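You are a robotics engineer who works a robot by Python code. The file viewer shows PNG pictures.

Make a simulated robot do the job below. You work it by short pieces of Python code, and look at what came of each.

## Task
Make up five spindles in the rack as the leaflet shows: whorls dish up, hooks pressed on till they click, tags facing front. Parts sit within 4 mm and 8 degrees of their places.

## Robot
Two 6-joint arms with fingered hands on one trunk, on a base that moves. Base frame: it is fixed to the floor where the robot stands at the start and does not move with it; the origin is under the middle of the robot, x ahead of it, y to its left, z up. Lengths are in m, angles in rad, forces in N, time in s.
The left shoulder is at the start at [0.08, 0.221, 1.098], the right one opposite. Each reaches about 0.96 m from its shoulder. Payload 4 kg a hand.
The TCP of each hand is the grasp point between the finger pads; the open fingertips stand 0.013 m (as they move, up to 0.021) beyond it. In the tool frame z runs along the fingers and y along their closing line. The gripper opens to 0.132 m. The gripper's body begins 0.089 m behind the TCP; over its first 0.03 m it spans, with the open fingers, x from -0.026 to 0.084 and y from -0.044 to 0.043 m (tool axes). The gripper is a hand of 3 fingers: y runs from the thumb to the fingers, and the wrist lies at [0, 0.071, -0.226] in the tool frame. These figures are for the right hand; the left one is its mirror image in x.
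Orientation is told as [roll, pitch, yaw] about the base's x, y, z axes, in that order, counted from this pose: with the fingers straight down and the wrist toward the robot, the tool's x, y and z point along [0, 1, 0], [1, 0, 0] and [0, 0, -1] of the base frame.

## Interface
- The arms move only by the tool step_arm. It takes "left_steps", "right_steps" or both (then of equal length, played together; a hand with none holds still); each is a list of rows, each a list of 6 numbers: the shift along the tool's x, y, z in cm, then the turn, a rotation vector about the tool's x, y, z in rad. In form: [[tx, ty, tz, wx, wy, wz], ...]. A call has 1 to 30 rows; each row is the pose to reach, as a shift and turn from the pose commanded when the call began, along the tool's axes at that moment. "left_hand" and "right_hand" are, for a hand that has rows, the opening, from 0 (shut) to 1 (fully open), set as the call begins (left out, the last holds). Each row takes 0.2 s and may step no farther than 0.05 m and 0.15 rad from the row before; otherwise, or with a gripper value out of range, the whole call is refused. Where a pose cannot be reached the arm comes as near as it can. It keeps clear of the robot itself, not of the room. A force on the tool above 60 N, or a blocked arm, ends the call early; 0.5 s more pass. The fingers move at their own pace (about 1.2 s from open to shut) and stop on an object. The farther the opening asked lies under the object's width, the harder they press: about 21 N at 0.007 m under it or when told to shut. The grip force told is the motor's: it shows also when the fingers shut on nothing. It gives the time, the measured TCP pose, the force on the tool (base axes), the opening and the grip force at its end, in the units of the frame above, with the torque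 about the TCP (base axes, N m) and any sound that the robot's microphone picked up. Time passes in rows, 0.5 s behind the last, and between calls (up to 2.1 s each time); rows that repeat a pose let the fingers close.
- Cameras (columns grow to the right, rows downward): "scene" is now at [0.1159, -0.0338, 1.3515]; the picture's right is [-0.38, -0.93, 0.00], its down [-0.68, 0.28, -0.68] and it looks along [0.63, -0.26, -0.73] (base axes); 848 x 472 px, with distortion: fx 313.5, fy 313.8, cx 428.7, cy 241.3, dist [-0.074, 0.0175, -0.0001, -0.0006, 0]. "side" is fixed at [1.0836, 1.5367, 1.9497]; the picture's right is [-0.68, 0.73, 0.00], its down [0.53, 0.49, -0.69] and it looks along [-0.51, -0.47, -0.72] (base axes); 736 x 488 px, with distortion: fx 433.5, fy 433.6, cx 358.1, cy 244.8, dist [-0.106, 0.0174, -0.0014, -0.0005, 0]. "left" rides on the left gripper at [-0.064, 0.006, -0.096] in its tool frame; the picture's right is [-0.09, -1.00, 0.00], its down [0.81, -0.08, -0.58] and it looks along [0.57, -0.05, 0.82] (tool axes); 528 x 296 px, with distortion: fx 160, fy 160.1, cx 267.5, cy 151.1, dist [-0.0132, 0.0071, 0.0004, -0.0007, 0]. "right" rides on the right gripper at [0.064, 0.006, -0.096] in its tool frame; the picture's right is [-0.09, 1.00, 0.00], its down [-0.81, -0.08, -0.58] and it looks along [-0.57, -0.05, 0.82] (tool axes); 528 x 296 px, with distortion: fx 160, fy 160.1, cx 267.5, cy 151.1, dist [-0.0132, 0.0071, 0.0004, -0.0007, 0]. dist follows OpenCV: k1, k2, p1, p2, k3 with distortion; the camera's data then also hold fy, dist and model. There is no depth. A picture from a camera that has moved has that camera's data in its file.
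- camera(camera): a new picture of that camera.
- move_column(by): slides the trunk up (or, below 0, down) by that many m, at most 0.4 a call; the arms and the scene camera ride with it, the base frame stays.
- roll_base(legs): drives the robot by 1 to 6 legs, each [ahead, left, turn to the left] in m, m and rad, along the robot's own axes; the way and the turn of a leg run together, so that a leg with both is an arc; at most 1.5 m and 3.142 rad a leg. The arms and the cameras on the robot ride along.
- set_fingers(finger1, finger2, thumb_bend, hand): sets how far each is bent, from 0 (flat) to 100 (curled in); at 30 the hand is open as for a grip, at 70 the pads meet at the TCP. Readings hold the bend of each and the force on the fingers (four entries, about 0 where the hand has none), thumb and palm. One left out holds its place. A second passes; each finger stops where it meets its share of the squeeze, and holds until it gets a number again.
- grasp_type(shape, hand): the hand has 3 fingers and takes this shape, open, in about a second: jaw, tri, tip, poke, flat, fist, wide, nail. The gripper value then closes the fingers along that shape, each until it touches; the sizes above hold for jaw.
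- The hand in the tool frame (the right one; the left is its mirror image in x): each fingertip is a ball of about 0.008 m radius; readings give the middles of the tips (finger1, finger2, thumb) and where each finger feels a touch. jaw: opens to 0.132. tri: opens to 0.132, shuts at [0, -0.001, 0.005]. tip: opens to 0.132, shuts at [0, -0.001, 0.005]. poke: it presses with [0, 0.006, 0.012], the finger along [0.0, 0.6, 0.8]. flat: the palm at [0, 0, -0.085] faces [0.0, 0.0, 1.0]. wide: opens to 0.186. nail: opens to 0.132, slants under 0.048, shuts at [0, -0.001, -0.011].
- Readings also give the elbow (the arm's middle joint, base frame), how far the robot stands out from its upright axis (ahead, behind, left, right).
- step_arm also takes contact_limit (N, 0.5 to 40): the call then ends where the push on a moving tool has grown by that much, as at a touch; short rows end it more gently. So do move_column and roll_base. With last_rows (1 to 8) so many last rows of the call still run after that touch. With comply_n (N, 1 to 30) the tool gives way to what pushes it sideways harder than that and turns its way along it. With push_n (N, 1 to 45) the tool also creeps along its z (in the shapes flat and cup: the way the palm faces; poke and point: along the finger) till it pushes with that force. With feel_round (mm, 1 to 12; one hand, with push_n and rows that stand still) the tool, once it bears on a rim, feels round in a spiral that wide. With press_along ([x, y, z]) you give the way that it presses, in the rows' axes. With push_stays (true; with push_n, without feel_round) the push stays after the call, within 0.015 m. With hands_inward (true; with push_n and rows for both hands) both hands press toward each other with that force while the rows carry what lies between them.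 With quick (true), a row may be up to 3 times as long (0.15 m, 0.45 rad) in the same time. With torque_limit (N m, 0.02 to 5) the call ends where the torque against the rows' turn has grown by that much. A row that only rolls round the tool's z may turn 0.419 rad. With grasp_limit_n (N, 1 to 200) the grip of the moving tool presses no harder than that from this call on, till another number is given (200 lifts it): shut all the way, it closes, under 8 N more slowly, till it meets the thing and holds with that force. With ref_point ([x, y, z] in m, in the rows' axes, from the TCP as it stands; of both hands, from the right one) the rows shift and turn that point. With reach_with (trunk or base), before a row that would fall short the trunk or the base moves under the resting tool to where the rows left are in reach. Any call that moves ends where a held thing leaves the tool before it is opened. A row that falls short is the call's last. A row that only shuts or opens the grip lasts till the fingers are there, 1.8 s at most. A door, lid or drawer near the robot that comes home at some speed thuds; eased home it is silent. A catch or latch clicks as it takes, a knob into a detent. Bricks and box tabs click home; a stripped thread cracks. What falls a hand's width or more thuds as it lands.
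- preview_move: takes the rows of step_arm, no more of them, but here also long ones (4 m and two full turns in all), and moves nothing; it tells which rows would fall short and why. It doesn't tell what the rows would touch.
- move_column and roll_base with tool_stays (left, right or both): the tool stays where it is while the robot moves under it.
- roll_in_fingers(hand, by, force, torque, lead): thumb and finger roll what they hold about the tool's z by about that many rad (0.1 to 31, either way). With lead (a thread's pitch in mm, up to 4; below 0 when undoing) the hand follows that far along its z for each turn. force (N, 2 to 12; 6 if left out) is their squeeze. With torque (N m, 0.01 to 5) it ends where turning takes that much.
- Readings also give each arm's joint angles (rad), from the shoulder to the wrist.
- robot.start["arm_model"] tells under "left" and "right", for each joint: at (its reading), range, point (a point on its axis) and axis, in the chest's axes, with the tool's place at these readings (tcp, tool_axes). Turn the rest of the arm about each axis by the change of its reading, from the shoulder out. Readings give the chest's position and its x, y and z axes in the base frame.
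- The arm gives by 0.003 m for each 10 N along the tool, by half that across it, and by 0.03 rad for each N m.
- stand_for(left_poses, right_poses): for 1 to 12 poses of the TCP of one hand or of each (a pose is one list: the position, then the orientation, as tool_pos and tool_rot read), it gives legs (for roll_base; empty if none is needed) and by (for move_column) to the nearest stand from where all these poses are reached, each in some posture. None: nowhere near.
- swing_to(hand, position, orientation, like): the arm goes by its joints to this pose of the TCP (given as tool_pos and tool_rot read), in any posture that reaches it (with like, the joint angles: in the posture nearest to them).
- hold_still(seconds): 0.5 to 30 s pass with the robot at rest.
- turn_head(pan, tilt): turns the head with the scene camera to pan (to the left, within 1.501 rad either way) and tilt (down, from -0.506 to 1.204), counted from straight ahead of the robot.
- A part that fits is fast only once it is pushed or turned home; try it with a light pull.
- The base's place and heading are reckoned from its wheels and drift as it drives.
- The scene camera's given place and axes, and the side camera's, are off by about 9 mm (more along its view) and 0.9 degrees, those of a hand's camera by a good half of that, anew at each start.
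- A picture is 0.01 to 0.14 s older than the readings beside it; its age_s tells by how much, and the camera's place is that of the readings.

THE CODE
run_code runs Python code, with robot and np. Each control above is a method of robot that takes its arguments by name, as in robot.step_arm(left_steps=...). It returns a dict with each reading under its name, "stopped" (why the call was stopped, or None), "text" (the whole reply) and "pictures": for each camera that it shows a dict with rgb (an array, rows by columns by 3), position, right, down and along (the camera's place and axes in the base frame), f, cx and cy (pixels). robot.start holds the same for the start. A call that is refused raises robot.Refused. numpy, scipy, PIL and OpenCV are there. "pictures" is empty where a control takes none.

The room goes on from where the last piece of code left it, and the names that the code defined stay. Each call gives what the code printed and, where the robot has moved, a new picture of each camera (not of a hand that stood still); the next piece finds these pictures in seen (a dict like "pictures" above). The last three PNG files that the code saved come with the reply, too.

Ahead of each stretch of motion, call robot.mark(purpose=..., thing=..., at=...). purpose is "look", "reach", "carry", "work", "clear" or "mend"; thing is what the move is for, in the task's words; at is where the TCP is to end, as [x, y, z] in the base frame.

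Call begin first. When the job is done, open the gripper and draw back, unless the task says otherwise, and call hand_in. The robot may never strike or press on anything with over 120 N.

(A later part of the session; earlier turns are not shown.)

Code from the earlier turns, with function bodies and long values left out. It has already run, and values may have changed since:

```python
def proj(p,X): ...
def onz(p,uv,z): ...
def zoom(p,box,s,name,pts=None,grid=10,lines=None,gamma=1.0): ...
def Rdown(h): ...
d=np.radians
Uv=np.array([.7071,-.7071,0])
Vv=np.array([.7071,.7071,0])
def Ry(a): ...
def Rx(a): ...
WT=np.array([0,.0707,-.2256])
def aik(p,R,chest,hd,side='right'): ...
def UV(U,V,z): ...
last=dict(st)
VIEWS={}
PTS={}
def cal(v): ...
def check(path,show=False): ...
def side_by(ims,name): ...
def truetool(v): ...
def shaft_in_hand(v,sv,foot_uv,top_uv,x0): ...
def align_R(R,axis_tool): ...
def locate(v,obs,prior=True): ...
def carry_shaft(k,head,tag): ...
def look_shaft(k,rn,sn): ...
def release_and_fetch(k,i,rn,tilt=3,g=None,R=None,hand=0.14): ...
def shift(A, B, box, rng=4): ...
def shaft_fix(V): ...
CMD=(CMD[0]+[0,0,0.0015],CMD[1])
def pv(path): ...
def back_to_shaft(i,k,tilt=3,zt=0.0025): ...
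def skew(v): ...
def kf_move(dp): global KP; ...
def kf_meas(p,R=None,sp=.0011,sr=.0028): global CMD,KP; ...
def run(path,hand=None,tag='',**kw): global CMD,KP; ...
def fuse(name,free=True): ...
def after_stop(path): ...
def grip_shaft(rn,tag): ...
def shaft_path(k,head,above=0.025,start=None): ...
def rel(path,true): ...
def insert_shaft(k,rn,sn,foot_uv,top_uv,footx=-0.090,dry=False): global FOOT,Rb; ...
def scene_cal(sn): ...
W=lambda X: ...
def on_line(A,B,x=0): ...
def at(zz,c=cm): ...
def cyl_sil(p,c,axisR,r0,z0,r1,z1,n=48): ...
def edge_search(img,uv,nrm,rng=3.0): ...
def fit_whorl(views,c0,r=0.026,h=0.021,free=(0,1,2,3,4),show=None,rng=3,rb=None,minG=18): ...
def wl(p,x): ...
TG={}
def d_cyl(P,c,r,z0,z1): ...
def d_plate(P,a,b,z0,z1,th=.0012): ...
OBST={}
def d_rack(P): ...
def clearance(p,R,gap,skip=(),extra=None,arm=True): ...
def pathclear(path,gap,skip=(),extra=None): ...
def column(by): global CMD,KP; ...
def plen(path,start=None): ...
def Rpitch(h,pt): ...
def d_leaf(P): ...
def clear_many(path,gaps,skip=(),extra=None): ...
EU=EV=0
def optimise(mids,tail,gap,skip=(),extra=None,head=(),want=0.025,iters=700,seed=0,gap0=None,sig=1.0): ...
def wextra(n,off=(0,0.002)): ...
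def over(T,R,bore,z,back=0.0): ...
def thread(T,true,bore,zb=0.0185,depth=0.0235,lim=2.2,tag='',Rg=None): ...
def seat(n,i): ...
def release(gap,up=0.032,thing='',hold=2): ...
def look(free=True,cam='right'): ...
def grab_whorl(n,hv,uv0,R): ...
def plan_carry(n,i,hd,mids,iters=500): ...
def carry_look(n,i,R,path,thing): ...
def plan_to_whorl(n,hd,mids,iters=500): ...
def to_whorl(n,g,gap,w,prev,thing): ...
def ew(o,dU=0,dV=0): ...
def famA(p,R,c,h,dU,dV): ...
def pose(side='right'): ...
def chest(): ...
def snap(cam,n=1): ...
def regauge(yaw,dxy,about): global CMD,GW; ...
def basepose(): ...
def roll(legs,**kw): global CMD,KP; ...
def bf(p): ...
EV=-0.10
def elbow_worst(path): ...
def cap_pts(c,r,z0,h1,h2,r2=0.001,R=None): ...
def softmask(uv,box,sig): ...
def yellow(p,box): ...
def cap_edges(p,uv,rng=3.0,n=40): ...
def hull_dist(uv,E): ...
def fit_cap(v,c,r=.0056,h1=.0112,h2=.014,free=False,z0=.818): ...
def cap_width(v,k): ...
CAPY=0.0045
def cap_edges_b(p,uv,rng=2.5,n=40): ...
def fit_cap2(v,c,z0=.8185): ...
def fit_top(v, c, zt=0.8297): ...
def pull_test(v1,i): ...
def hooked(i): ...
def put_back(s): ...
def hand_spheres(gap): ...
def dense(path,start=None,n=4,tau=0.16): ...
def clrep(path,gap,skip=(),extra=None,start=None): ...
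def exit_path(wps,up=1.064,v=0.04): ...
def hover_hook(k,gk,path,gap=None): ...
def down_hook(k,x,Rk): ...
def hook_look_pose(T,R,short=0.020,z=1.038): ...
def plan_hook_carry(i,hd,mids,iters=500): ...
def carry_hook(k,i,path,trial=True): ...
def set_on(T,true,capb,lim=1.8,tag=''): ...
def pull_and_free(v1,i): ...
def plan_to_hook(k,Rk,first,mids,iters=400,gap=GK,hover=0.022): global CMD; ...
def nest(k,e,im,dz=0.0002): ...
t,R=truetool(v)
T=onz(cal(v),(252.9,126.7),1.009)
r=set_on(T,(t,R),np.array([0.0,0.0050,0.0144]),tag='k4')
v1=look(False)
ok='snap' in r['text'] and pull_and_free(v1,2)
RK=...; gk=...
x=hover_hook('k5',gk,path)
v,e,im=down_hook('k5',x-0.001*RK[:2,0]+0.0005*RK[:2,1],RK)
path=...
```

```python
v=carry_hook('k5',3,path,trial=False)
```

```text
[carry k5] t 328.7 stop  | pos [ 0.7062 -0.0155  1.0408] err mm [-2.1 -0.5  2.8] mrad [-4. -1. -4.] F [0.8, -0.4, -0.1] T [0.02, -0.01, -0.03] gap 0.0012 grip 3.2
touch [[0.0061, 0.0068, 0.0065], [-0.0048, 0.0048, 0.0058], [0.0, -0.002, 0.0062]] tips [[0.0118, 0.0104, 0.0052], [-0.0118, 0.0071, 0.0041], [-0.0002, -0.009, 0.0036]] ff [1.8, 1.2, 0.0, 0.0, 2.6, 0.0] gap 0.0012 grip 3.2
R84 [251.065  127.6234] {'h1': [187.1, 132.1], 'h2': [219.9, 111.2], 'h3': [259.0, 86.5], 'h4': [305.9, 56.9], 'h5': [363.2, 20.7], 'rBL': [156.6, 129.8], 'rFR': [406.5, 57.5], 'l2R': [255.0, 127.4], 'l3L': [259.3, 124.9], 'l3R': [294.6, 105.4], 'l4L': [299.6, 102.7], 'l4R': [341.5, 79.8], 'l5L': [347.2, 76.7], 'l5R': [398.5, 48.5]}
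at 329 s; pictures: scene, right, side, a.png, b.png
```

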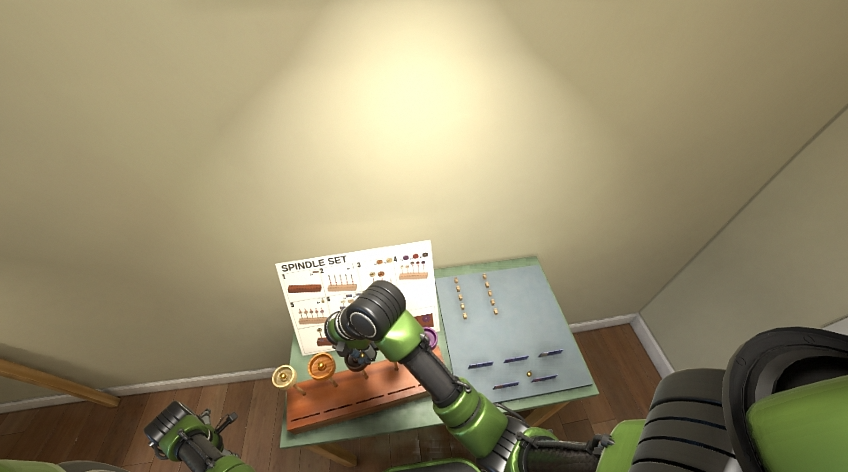

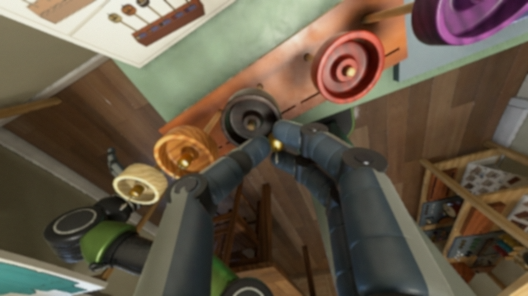

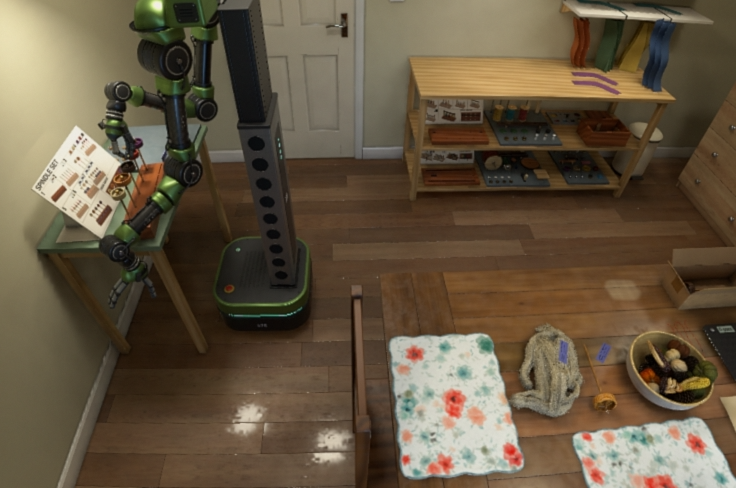

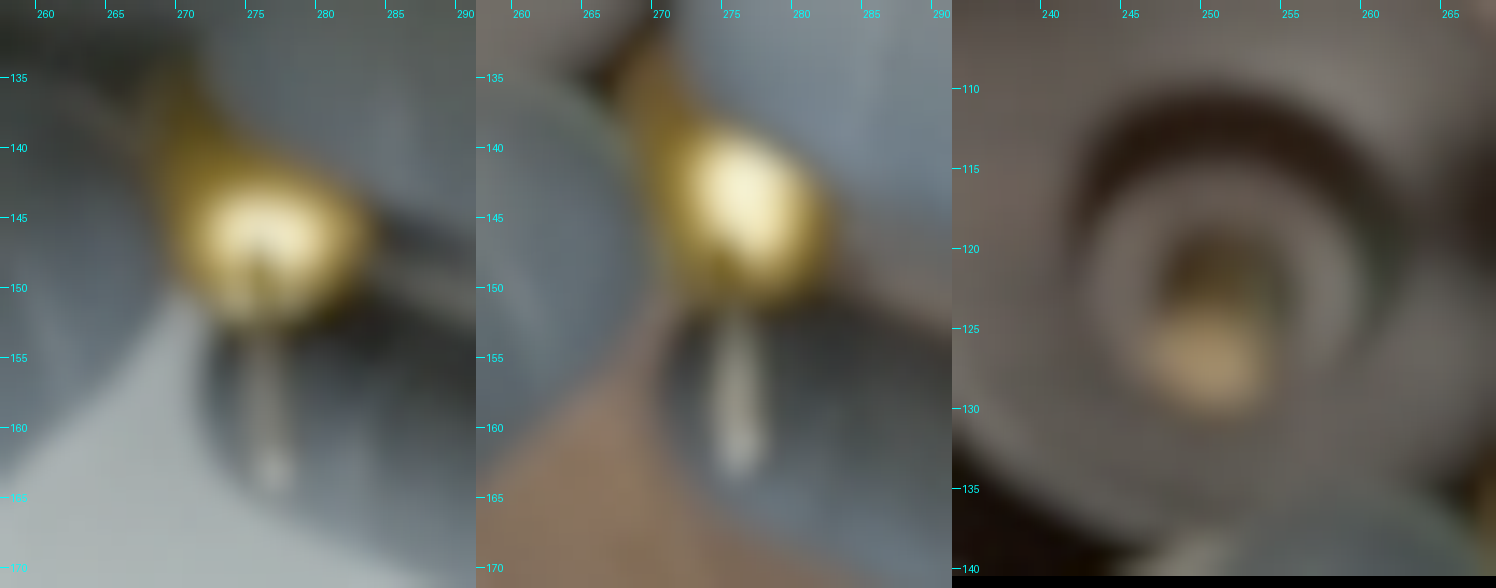

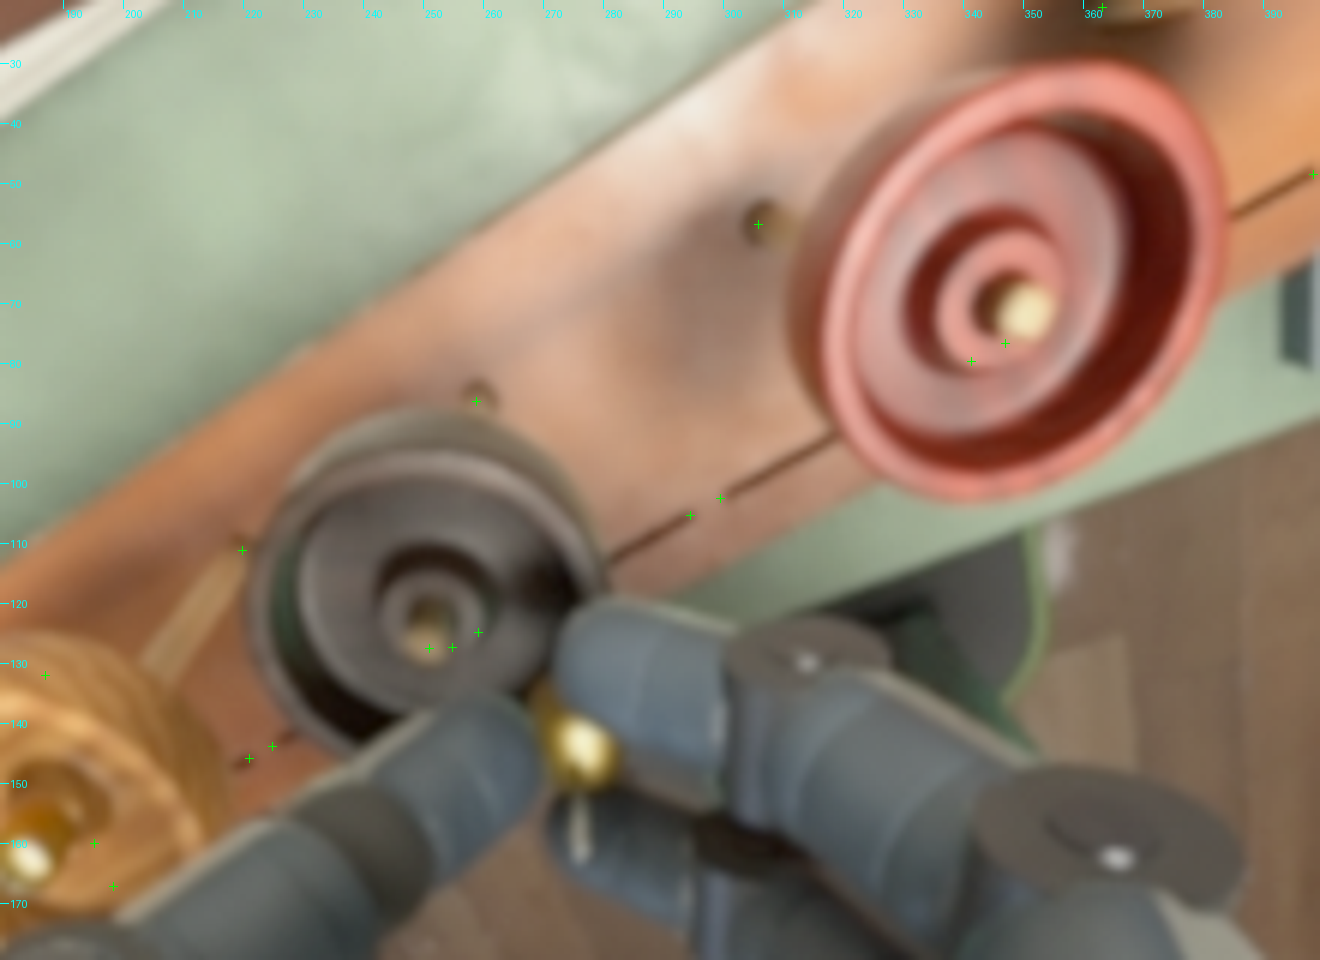

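```python
locate(v,{'h4':((306.9,56.6),0.7),'h3':((259.5,86.2),0.8),'l3R':((295.1,105.3),0.7),'l4L':((300.3,102.5),0.7),'l5R':((398.9,48.3),0.8),'h2':((220.2,111.4),1.0)})
t,R=truetool(v); T=onz(cal(v),(250.8,127.0),1.009); print(T,onz(cal(v),(251.3,122.3),1.001),'tip in tool',R.T@(T-t))
r=set_on(T,(t,R),np.array([0.0005,0.0050,0.0147]),tag='k5')
v1=look(False)
side_by([zoom(VIEWS[v],(255,125,295,175),14,None,grid=5,gamma=.6),zoom(VIEWS[v1],(255,125,295,175),14,None,grid=5,gamma=.6)],'a.png')
ok='snap' in r['text'] and pull_and_free(v1,3)
```

```text
res [[-0.4, 0.1], [-0.0, 0.1], [-0.0, -0.1], [-0.2, 0.0], [0.3, 0.0], [0.2, -0.3]] true-cmd mm [ 0.7  0.5 -0. ] mrad [ 0.1 -0.1  0. ]
[ 0.7243 -0.0104  1.009 ] [ 0.7247 -0.0109  1.001 ] tip in tool [ 0.004  -0.0158  0.0309]
[k5 over] t 329.8 stop  | pos [ 0.7271 -0.0089  1.0279] err mm [-0.7 -0.8  1.2] mrad [-4. -1. -4.] F [0.6, 0.0, 0.0] T [-0.02, 0.0, -0.01] gap 0.0012 grip 3.8
[k5 on] t 332.0 stop stopped in row 9 (right hand): the force on the tool changed | pos [ 0.7275 -0.0097  1.0163] err mm [-0.2 -1.5  5.2] mrad [-4. -1. -4.] F [0.0, -0.1, -0.6] T [0.02, 0.01, 0.02] gap 0.0012 grip 3.4
    ['heard: snap']
  went 7.8 mm past the tip
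touch [[0.0058, 0.0069, 0.0061], [-0.0046, 0.0056, 0.0061], [0.0002, -0.0024, 0.0057]] tips [[0.0118, 0.0104, 0.0052], [-0.0125, 0.0062, 0.0052], [-0.0002, -0.009, 0.0036]] ff [2.0, 1.4, 0.0, 0.0, 2.5, 0.0] gap 0.0012 grip 3.4
[pull] t 332.9 stop  | pos [ 0.7281 -0.0097  1.0206] err mm [ 0.4 -1.5  0.3] mrad [-4. -1. -4.] F [0.2, 0.5, -0.4] T [-0.03, -0.02, 0.04] gap 0.0012 grip 3.2
touch [[0.0056, 0.0067, 0.0057], [-0.005, 0.0052, 0.0066], [-0.0004, -0.002, 0.0059]] tips [[0.0118, 0.0104, 0.0052], [-0.0125, 0.0062, 0.0052], [-0.0002, -0.009, 0.0036]] ff [1.9, 1.3, 0.1, 0.0, 2.3, 0.0] gap 0.0012 grip 3.2
whorl shift px [ 0.0737 -0.1826] (about -3.3 in v if it stayed behind)
[back] t 333.7 stop  | pos [ 0.7286 -0.0082  1.0174] err mm [0.7 0.1 1.3] mrad [-3. -0. -3.] F [-0.3, -0.4, 0.1] T [-0.04, -0.03, -0.01] gap 0.0012 grip 2.6
[let go] t 335.3 stop  | pos [ 0.7283 -0.0084  1.0279] err mm [ 0.3 -0.1 -0.6] mrad [-3. -0. -3.] F [-0.1, -0.3, 0.5] T [0.0, 0.02, -0.01] gap 0.0096 grip 0.0
touch None tips [[0.0125, 0.0128, 0.006], [-0.0124, 0.0118, 0.0047], [0.0004, -0.0125, 0.0039]] ff [0.0, 0.1, 0.0, 0.0, 0.1, 0.1] gap 0.0096 grip 0.0
at 335 s; pictures: scene, right, side, a.png, b.png
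```

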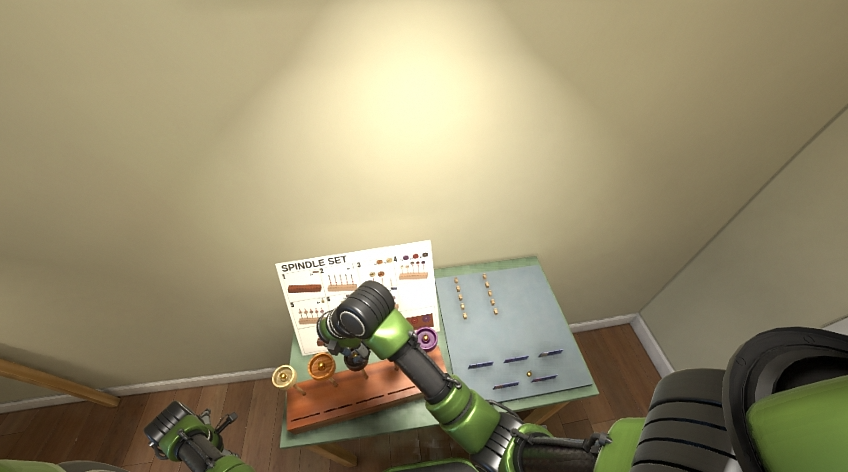

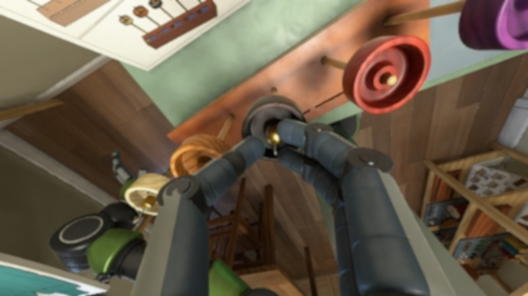

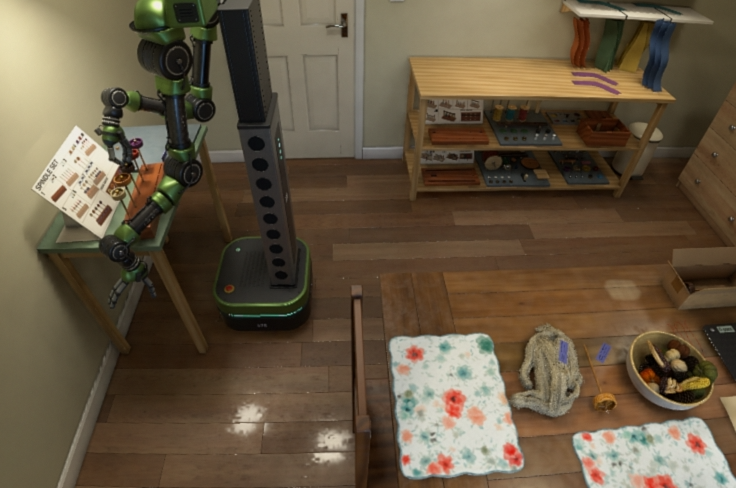

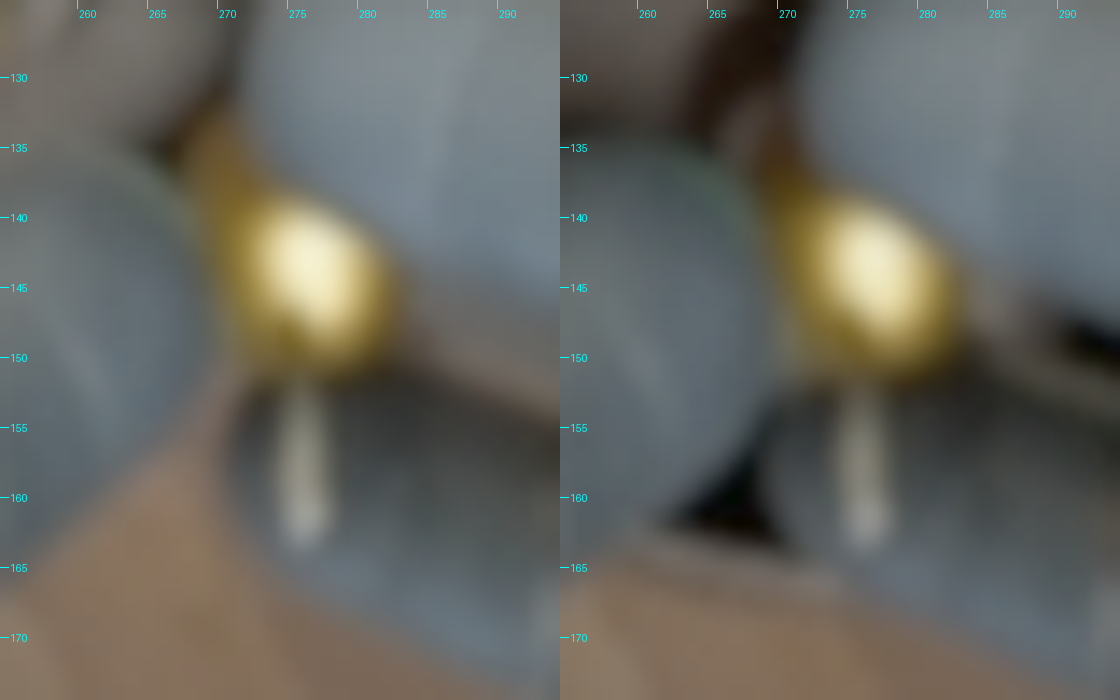

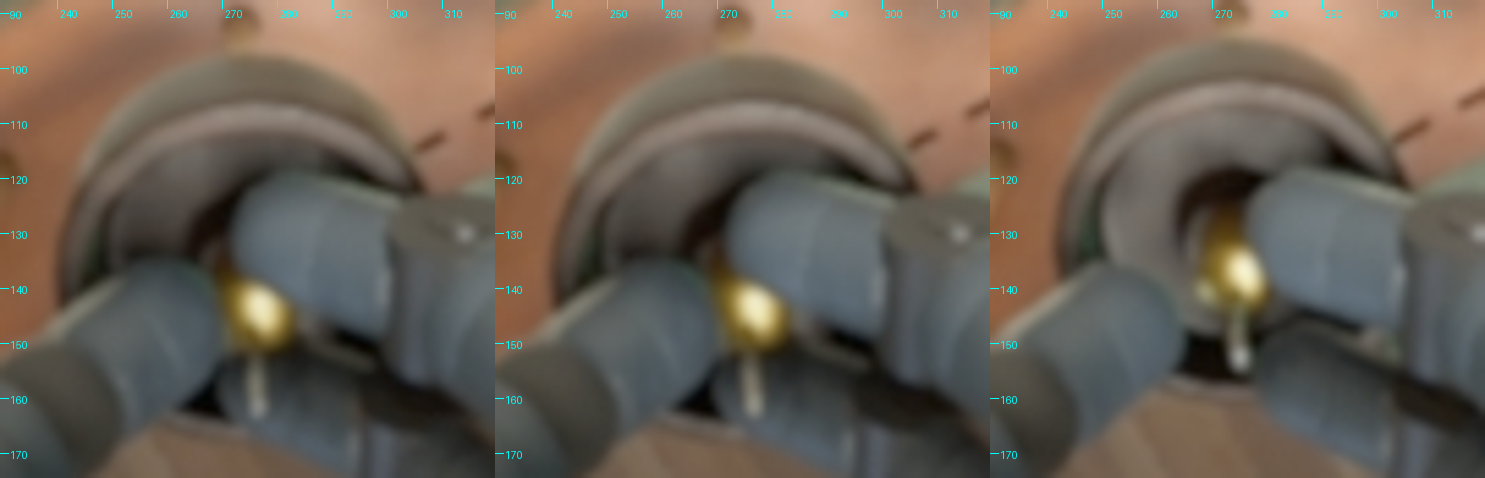

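```python
print({n:(np.round([a@Uv,a@Vv,a[2]],4).tolist(),np.round([b@Uv,b@Vv,b[2]],4).tolist()) for n,(a,b) in TG.items()})
def tag_rect(n):
    a,b=TG[n]; return np.array([[*a[:2],.8185],[*a[:2],b[2]],b,[*b[:2],.8185],[*a[:2],.8185]])
def show_tags(v,box,s,name=None,gamma=.8):
    p=cal(v); L=[]
    for n in TG:
        X=tag_rect(n)
        if ((X-p['position'])@p['along']).min()>0.02: L.append(proj(p,X))
    L.append(softmask(proj(p,cap_pts(PTS['k3'],.00565,.8185,.0112,.0125)),(0,0,2,2),1)[1])
    return zoom(VIEWS[v],box,s,name,lines=L,grid=10,gamma=gamma)
show_tags('R43',(170,130,380,260),7,'a.png'); show_tags('R74',(180,160,350,290),8,'b.png'); show_tags('R63',(310,0,528,100),7,'c.png')
```

```text
{'W': ([0.5205, 0.2238, 0.818], [0.5206, 0.1541, 0.8437]), 'P': ([0.5205, 0.1212, 0.818], [0.523, 0.0503, 0.8437]), 'M': ([0.5237, 0.0145, 0.818], [0.5243, -0.0539, 0.8437]), 'C': ([0.455, 0.1688, 0.818], [0.4556, 0.0991, 0.8437]), 'R': ([0.4574, 0.0583, 0.818], [0.4587, -0.0099, 0.8437])}
at 335 s; pictures: a.png, b.png, c.png
```

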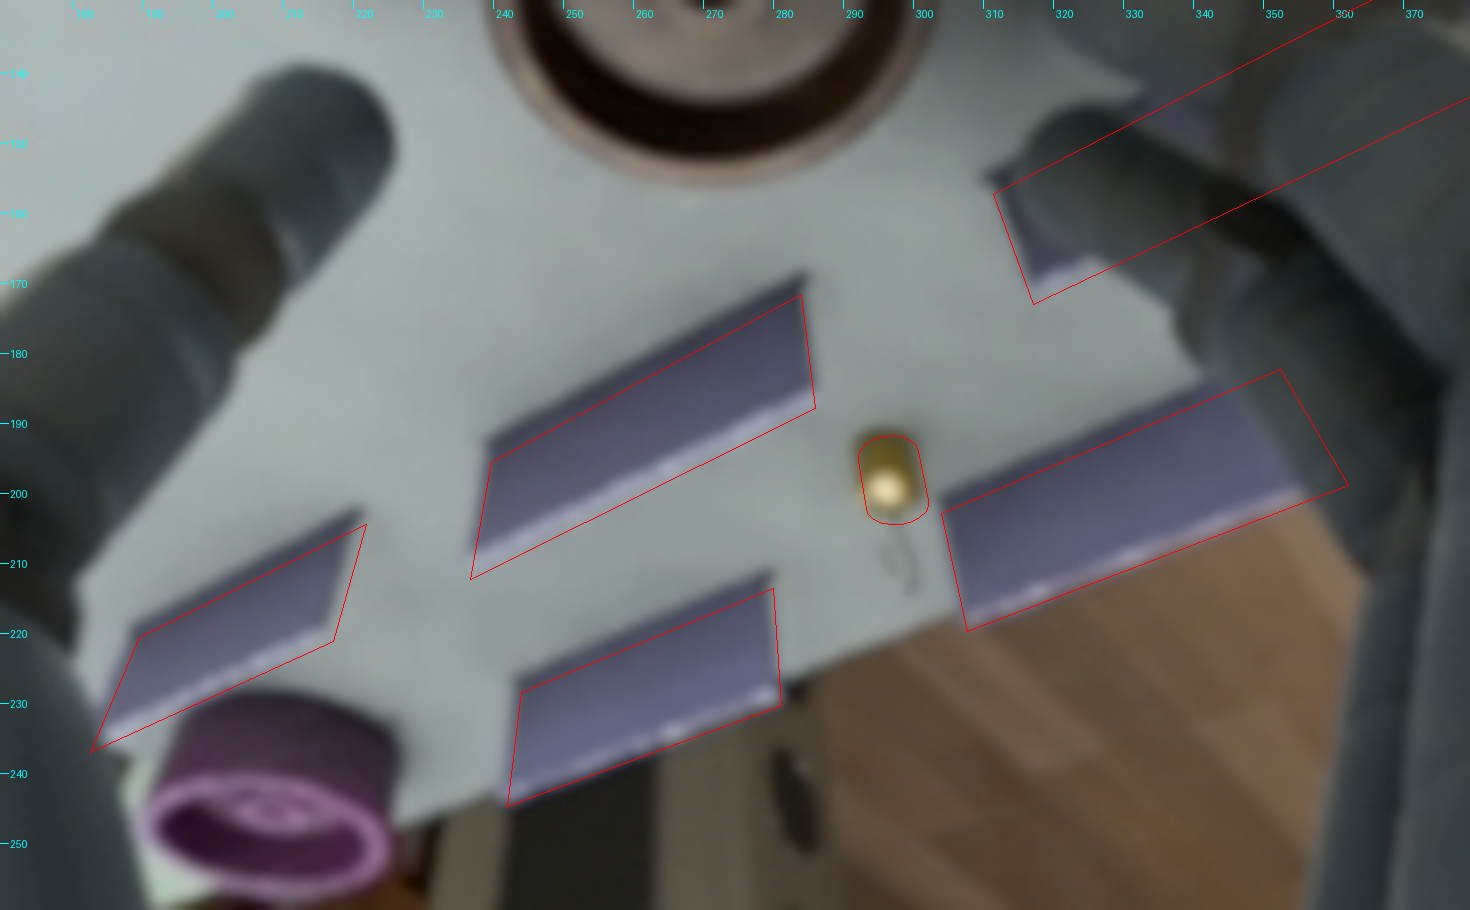

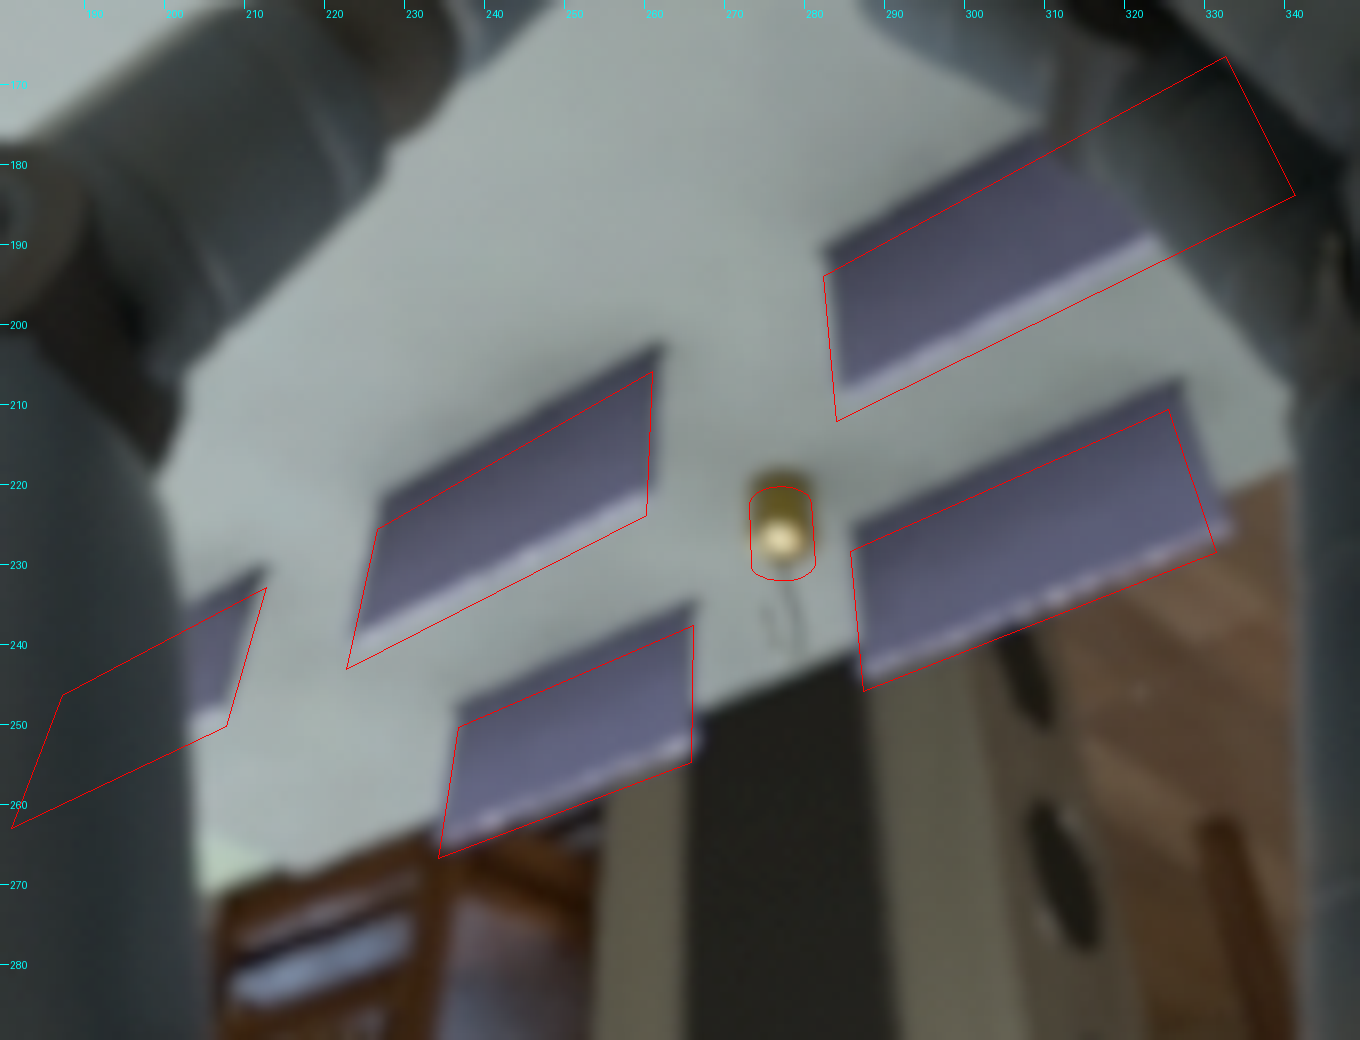

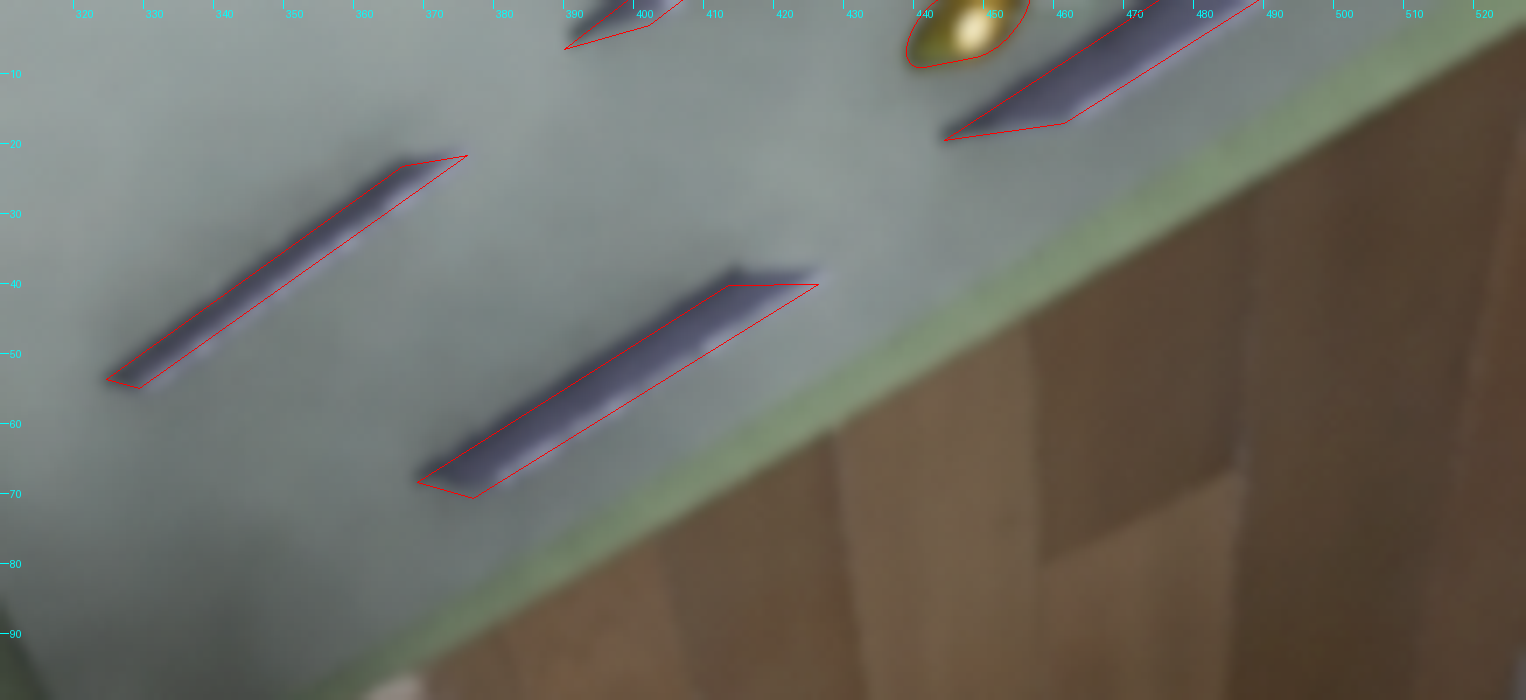

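```python
U3=np.r_[Uv[:2],0]; V3=np.r_[Vv[:2],0]
for n,(a,b) in TG.items(): OBST['t'+n]=(d_plate,a+.0013*U3,b+.0013*U3,.818,.8437,.0013)
c,h=chest(); print(PTS['k3']@Uv,PTS['k3']@Vv,OBST.keys())
for hd in range(-180,180,10):
    R=Rdown(d(hd)); gg=np.r_[PTS['k3'][:2],.8322]-R@[0,CAPY,0]; out=[]
    for gp in (0.002,0.008,0.014):
        cl=min(clearance(gg+[0,0,z],R,gp,skip=('k3',),arm=False) for z in (0,.005,.01,.015,.02)); out.append('%5.1f%s'%(1000*cl[0],cl[1]))
    os_=aik(gg,R,c,h); o2=aik(gg,R,c+[0,0,.12],h)
    print(hd,*out,[(round(float(o['margin']),2),np.round(o['q'][4:],2).tolist()) for o in os_ if o['q'][5]<0],round(ew(os_[0],EU,EV),3),'trunk+.12:',[round(float(o['margin']),2) for o in o2 if o['q'][5]<0],round(ew(o2[0],EU,EV),3))
```

```text
0.4786669680497666 0.058436521194359506 dict_keys(['S1', 'c11', 'c12', 'S2', 'c21', 'c22', 'k3', 'S3', 'c31', 'c32', 'S4', 'c41', 'c42', 'S5', 'c51', 'c52', 'tW', 'tP', 'tM', 'tC', 'tR', 'rack', 'leaf', 'wall', 'wM', 'wC', 'wW', 'wR', 'wP', 'K5', 'K1', 'K2', 'K3'])
-180  -7.2tR  -7.4tR  -9.3tR [(0.01, [-0.61, -1.99, -1.1])] -0.133 trunk+.12: [0.32] -0.167
-170  -5.0tR  -6.1tR  -6.9tR [(0.11, [-0.65, -1.9, -1.23])] -0.122 trunk+.12: [0.4] -0.156
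-160  -1.5tR  -2.5tR  -3.5tR [(0.21, [-0.68, -1.8, -1.36])] -0.111 trunk+.12: [0.49] -0.144
-150   2.1tR   1.8tR   1.1tR [(0.32, [-0.7, -1.69, -1.49])] -0.098 trunk+.12: [0.59] -0.131
-140   0.3tR   2.2tR   3.2tC [(0.43, [-0.7, -1.58, -1.62])] -0.086 trunk+.12: [0.7] -0.119
-130  -1.2tR   0.0tR   1.0tC [(0.55, [-0.68, -1.46, -1.75])] -0.073 trunk+.12: [0.82] -0.107
-120  -1.8tR  -1.8tR  -0.7tR [(0.65, [-0.65, -1.33, -1.9])] -0.06 trunk+.12: [0.91] -0.094
-110  -3.8tR  -2.9tR  -3.0tR [(0.63, [-0.6, -1.21, -2.06])] -0.047 trunk+.12: [0.88] -0.083
-100  -5.4tR  -5.5tR  -4.5tR [(0.61, [-0.53, -1.1, -2.25])] -0.035 trunk+.12: [0.86] -0.072
-90  -7.9tR  -7.5tR  -7.5tR [(0.54, [-0.42, -0.99, -2.46])] -0.023 trunk+.12: [0.75] -0.062
-80 -10.9tR  -8.5tR  -9.6tR [(0.29, [-0.27, -0.92, -2.71])] -0.014 trunk+.12: [0.45] -0.054
-70 -10.7tR  -8.9tR  -9.2tR [(0.01, [-0.09, -0.87, -3.0])] -0.007 trunk+.12: [0.07] -0.048
-60  -9.8tR  -9.7tR  -8.3tR [(0.01, [0.1, -0.87, 2.99])] -0.003 trunk+.12: [0.07] -0.045
-50  -8.3tR -10.8tR  -8.5tR [(0.29, [0.27, -0.92, 2.71])] -0.004 trunk+.12: [0.45] -0.046
-40 -10.2tR  -8.8tR -10.6tR [(0.54, [0.42, -1.0, 2.46])] -0.008 trunk+.12: [0.76] -0.051
-30 -10.7tR -10.6tR  -8.7tR [(0.61, [0.53, -1.1, 2.24])] -0.015 trunk+.12: [0.86] -0.058
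-20  -7.5tR  -9.6tR -11.8tR [(0.63, [0.6, -1.21, 2.06])] -0.026 trunk+.12: [0.88] -0.069
-10 -10.2tR  -8.7tR  -8.9tR [(0.65, [0.65, -1.34, 1.9])] -0.039 trunk+.12: [0.91] -0.081
0 -10.9tR  -9.2tR  -9.5tR [(0.55, [0.68, -1.46, 1.75])] -0.054 trunk+.12: [0.81] -0.096
10 -10.2tR -10.2tR  -8.9tR [(0.43, [0.7, -1.58, 1.62])] -0.069 trunk+.12: [0.7] -0.111
20 -11.1tR -10.1tR -10.8tR [(0.32, [0.7, -1.69, 1.49])] -0.085 trunk+.12: [0.59] -0.126
30  -9.6tR -10.2tR -10.9tR [(0.21, [0.68, -1.8, 1.36])] -0.101 trunk+.12: [0.49] -0.141
40  -6.1tR  -6.4tR  -6.6tR [(0.11, [0.65, -1.9, 1.23])] -0.116 trunk+.12: [0.4] -0.156
50  -2.3tR  -2.1tR  -1.9tR [(0.01, [0.61, -1.99, 1.1])] -0.129 trunk+.12: [0.31] -0.17
60  -0.1tR   0.6tR   1.3tR [(-0.07, [0.55, -2.08, 0.96])] -0.141 trunk+.12: [0.24] -0.182
70   1.1tR   2.3tR   3.6tR [(-0.15, [0.48, -2.15, 0.8])] -0.152 trunk+.12: [0.18] -0.192
80   2.7tR   4.4tR   4.8tC [(-0.21, [0.4, -2.22, 0.64])] -0.16 trunk+.12: [0.13] -0.201
90   4.3tR   4.5tR   4.1tP [(-0.26, [0.3, -2.26, 0.47])] -0.166 trunk+.12: [0.1] -0.207
100   1.5tR   1.8tR   1.4tP [(-0.29, [0.18, -2.3, 0.29])] -0.171 trunk+.12: [0.07] -0.211
110  -1.5tR  -1.4tR  -1.2tR [(-0.31, [0.06, -2.32, 0.1])] -0.172 trunk+.12: [0.06] -0.212
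120  -4.9tR  -4.8tR  -4.4tR [(-0.31, [-0.06, -2.32, -0.1])] -0.172 trunk+.12: [0.06] -0.211
130  -8.4tR  -8.2tR  -7.5tR [(-0.29, [-0.18, -2.3, -0.29])] -0.17 trunk+.12: [0.07] -0.208
140  -9.7tR  -9.6tR  -8.3tR [(-0.26, [-0.3, -2.26, -0.47])] -0.165 trunk+.12: [0.1] -0.203
150 -10.3tR  -9.1tR  -8.4tR [(-0.21, [-0.4, -2.21, -0.65])] -0.159 trunk+.12: [0.14] -0.196
160  -9.5tR  -9.0tR  -9.7tR [(-0.15, [-0.48, -2.15, -0.81])] -0.152 trunk+.12: [0.18] -0.188
170  -7.7tR -10.0tR  -8.7tR [(-0.07, [-0.55, -2.08, -0.96])] -0.143 trunk+.12: [0.24] -0.178
at 335 s; pictures: none, as the robot has not moved
```

```python
c0,h0=chest(); c0=c0-EV*V3; print(c0@Uv,c0@Vv,c0[2])
SL={i:(PTS['l%dL'%i]+PTS['l%dR'%i])/2 for i in range(1,6)}
TC={n:(TG[n][0]+TG[n][1])/2+.0013*U3 for n in TG}
def Rtag(hd,lam,phi=6): return Rdown(d(hd))@Ry(d(lam))@Rx(d(phi))   # sign of phi checked below
R=Rtag(-45,20); print('wrist offset UV z',np.round([(R@WT)@U3,(R@WT)@V3,(R@WT)[2]],3))
def fam(p,R,dV,dz,F,dU=0):
    os_=aik(p,R,c0+dV*V3+dU*U3+[0,0,dz],h0)
    if not os_: return -9
    o=[o for o in os_ if o['q'][5]<0][0]
    if (o['q'][6]>0)!=(F=='A'): return -1
    return min(o['margin'],-(ew(o,dU,dV)+.0)*8)
for F in 'AB':
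  for dz in (0,-.12):
    print('family',F,'trunk',dz)
    for n,i in zip('MCWRP',range(1,6)):
        s=''
        for lam in (-25,-12,0,12,25):
            Rp,Rs=Rtag(-45,lam),Rtag(-36.7,lam); dVs=np.arange(-.45,.55,.01)
            a=np.array([min(fam(np.r_[TC[n][:2],z]-.009*U3,Rp,dv,dz,F) for z in (.84,.88))>.1 for dv in dVs]); b=np.array([min(fam(np.r_[SL[i][:2],z]-.009*U3,Rs,dv,dz,F) for z in (.88,.91))>.1 for dv in dVs])
            f=lambda m:'%5.2f..%5.2f'%(.476+dVs[m][0],.476+dVs[m][-1]) if m.any() else '     --     '
            s+=' | %3d p %s s %s'%(lam,f(a),f(b))
        print(' ',n,s)
```

```text
0.12600522000000003 0.478438002 1.4558
wrist offset UV z [-0.094  0.074  0.204]
family A trunk 0
  M  | -25 p  0.20.. 0.64 s  0.98.. 1.02 | -12 p  0.25.. 0.70 s      --      |   0 p  0.30.. 0.75 s      --      |  12 p  0.34.. 0.79 s      --      |  25 p  0.39.. 0.83 s      --     
  C  | -25 p  0.46.. 0.82 s  0.89.. 1.02 | -12 p  0.51.. 0.88 s  0.94.. 1.02 |   0 p  0.55.. 0.93 s  0.99.. 1.02 |  12 p  0.60.. 0.97 s      --      |  25 p  0.64.. 1.00 s      --     
  W  | -25 p  0.43.. 0.85 s  0.79.. 1.02 | -12 p  0.47.. 0.91 s  0.85.. 1.02 |   0 p  0.52.. 0.96 s  0.90.. 1.02 |  12 p  0.56.. 1.00 s  0.95.. 1.02 |  25 p  0.61.. 1.02 s  1.00.. 1.02
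  R  | -25 p  0.35.. 0.71 s  0.70.. 1.02 | -12 p  0.40.. 0.77 s  0.75.. 1.02 |   0 p  0.44.. 0.82 s  0.81.. 1.02 |  12 p  0.49.. 0.86 s  0.86.. 1.02 |  25 p  0.53.. 0.89 s  0.91.. 1.02
  P  | -25 p  0.32.. 0.75 s  0.60.. 1.02 | -12 p  0.37.. 0.81 s  0.66.. 1.02 |   0 p  0.41.. 0.86 s  0.71.. 1.02 |  12 p  0.46.. 0.90 s  0.59.. 1.02 |  25 p  0.50.. 0.93 s  0.82.. 1.02
family A trunk -0.12
  M  | -25 p  0.24.. 0.72 s  0.96.. 1.01 | -12 p  0.25.. 0.77 s  1.01.. 1.02 |   0 p  0.26.. 0.82 s      --      |  12 p  0.29.. 0.86 s      --      |  25 p  0.32.. 0.90 s      --     
  C  | -25 p  0.45.. 0.89 s  0.87.. 0.95 | -12 p  0.50.. 0.95 s  0.92.. 1.02 |   0 p  0.54.. 0.99 s  0.97.. 1.02 |  12 p  0.59.. 1.02 s  1.02.. 1.02 |  25 p  0.64.. 1.02 s      --     
  W  | -25 p  0.45.. 0.93 s  0.77.. 0.89 | -12 p  0.46.. 0.98 s  0.82.. 1.02 |   0 p  0.47.. 1.02 s  0.88.. 1.02 |  12 p  0.49.. 1.02 s  0.92.. 1.02 |  25 p  0.53.. 1.02 s  0.98.. 1.02
  R  | -25 p  0.34.. 0.78 s  0.67.. 0.84 | -12 p  0.38.. 0.84 s  0.73.. 1.02 |   0 p  0.43.. 0.88 s  0.79.. 1.02 |  12 p  0.47.. 0.93 s  0.83.. 1.02 |  25 p  0.53.. 0.96 s  0.89.. 1.02
  P  | -25 p  0.35.. 0.82 s  0.57.. 1.02 | -12 p  0.35.. 0.88 s  0.63.. 1.02 |   0 p  0.37.. 0.93 s  0.69.. 1.02 |  12 p  0.39.. 0.97 s  0.74.. 1.02 |  25 p  0.42.. 1.01 s  0.79.. 1.02
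family B trunk 0
  M  | -25 p  0.03.. 0.06 s  0.26.. 0.72 | -12 p  0.03.. 0.12 s  0.30.. 0.77 |   0 p  0.03.. 0.16 s  0.35.. 0.82 |  12 p  0.03.. 0.19 s  0.40.. 0.86 |  25 p  0.03.. 0.24 s  0.45.. 0.91
  C  | -25 p  0.03.. 0.23 s  0.17.. 0.64 | -12 p  0.03.. 0.28 s  0.22.. 0.69 |   0 p  0.03.. 0.32 s  0.27.. 0.73 |  12 p  0.03.. 0.37 s  0.31.. 0.77 |  25 p  0.03.. 0.42 s  0.36.. 0.82
  W  | -25 p  0.03.. 0.27 s  0.09.. 0.55 | -12 p  0.03.. 0.32 s  0.13.. 0.60 |   0 p  0.03.. 0.37 s  0.18.. 0.64 |  12 p  0.03.. 0.40 s  0.23.. 0.69 |  25 p  0.03.. 0.45 s  0.28.. 0.73
  R  | -25 p  0.03.. 0.12 s  0.03.. 0.47 | -12 p  0.03.. 0.17 s  0.05.. 0.52 |   0 p  0.03.. 0.21 s  0.10.. 0.56 |  12 p  0.03.. 0.26 s  0.14.. 0.60 |  25 p  0.03.. 0.31 s  0.19.. 0.65
  P  | -25 p  0.03.. 0.17 s  0.03.. 0.38 | -12 p  0.03.. 0.22 s  0.03.. 0.43 |   0 p  0.03.. 0.26 s  0.03.. 0.47 |  12 p  0.03.. 0.30 s  0.06.. 0.51 |  25 p  0.03.. 0.34 s  0.11.. 0.56
family B trunk -0.12
  M  | -25 p  0.03.. 0.08 s  0.26.. 0.62 | -12 p  0.03.. 0.12 s  0.32.. 0.64 |   0 p  0.03.. 0.14 s  0.36.. 0.67 |  12 p  0.03.. 0.15 s  0.41.. 0.72 |  25 p  0.03.. 0.16 s  0.46.. 0.78
  C  | -25 p  0.03.. 0.17 s  0.18.. 0.55 | -12 p  0.03.. 0.18 s  0.23.. 0.56 |   0 p  0.03.. 0.22 s  0.28.. 0.60 |  12 p  0.03.. 0.27 s  0.32.. 0.64 |  25 p  0.03.. 0.36 s  0.37.. 0.70
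  W  | -25 p  0.03.. 0.29 s  0.09.. 0.48 | -12 p  0.03.. 0.33 s  0.14.. 0.50 |   0 p  0.03.. 0.35 s  0.19.. 0.53 |  12 p  0.03.. 0.36 s  0.24.. 0.57 |  25 p  0.03.. 0.37 s  0.28.. 0.63
  R  | -25 p  0.03.. 0.07 s  0.03.. 0.42 | -12 p  0.03.. 0.08 s  0.06.. 0.43 |   0 p  0.03.. 0.11 s  0.10.. 0.46 |  12 p  0.03.. 0.17 s  0.15.. 0.50 |  25 p  0.03.. 0.25 s  0.20.. 0.56
  P  | -25 p  0.03.. 0.19 s  0.03.. 0.36 | -12 p  0.03.. 0.22 s  0.03.. 0.36 |   0 p  0.03.. 0.25 s  0.03.. 0.39 |  12 p  0.03.. 0.26 s  0.06.. 0.43 |  25 p  0.03.. 0.27 s  0.11.. 0.47
at 335 s; pictures: none, as the robot has not moved
```

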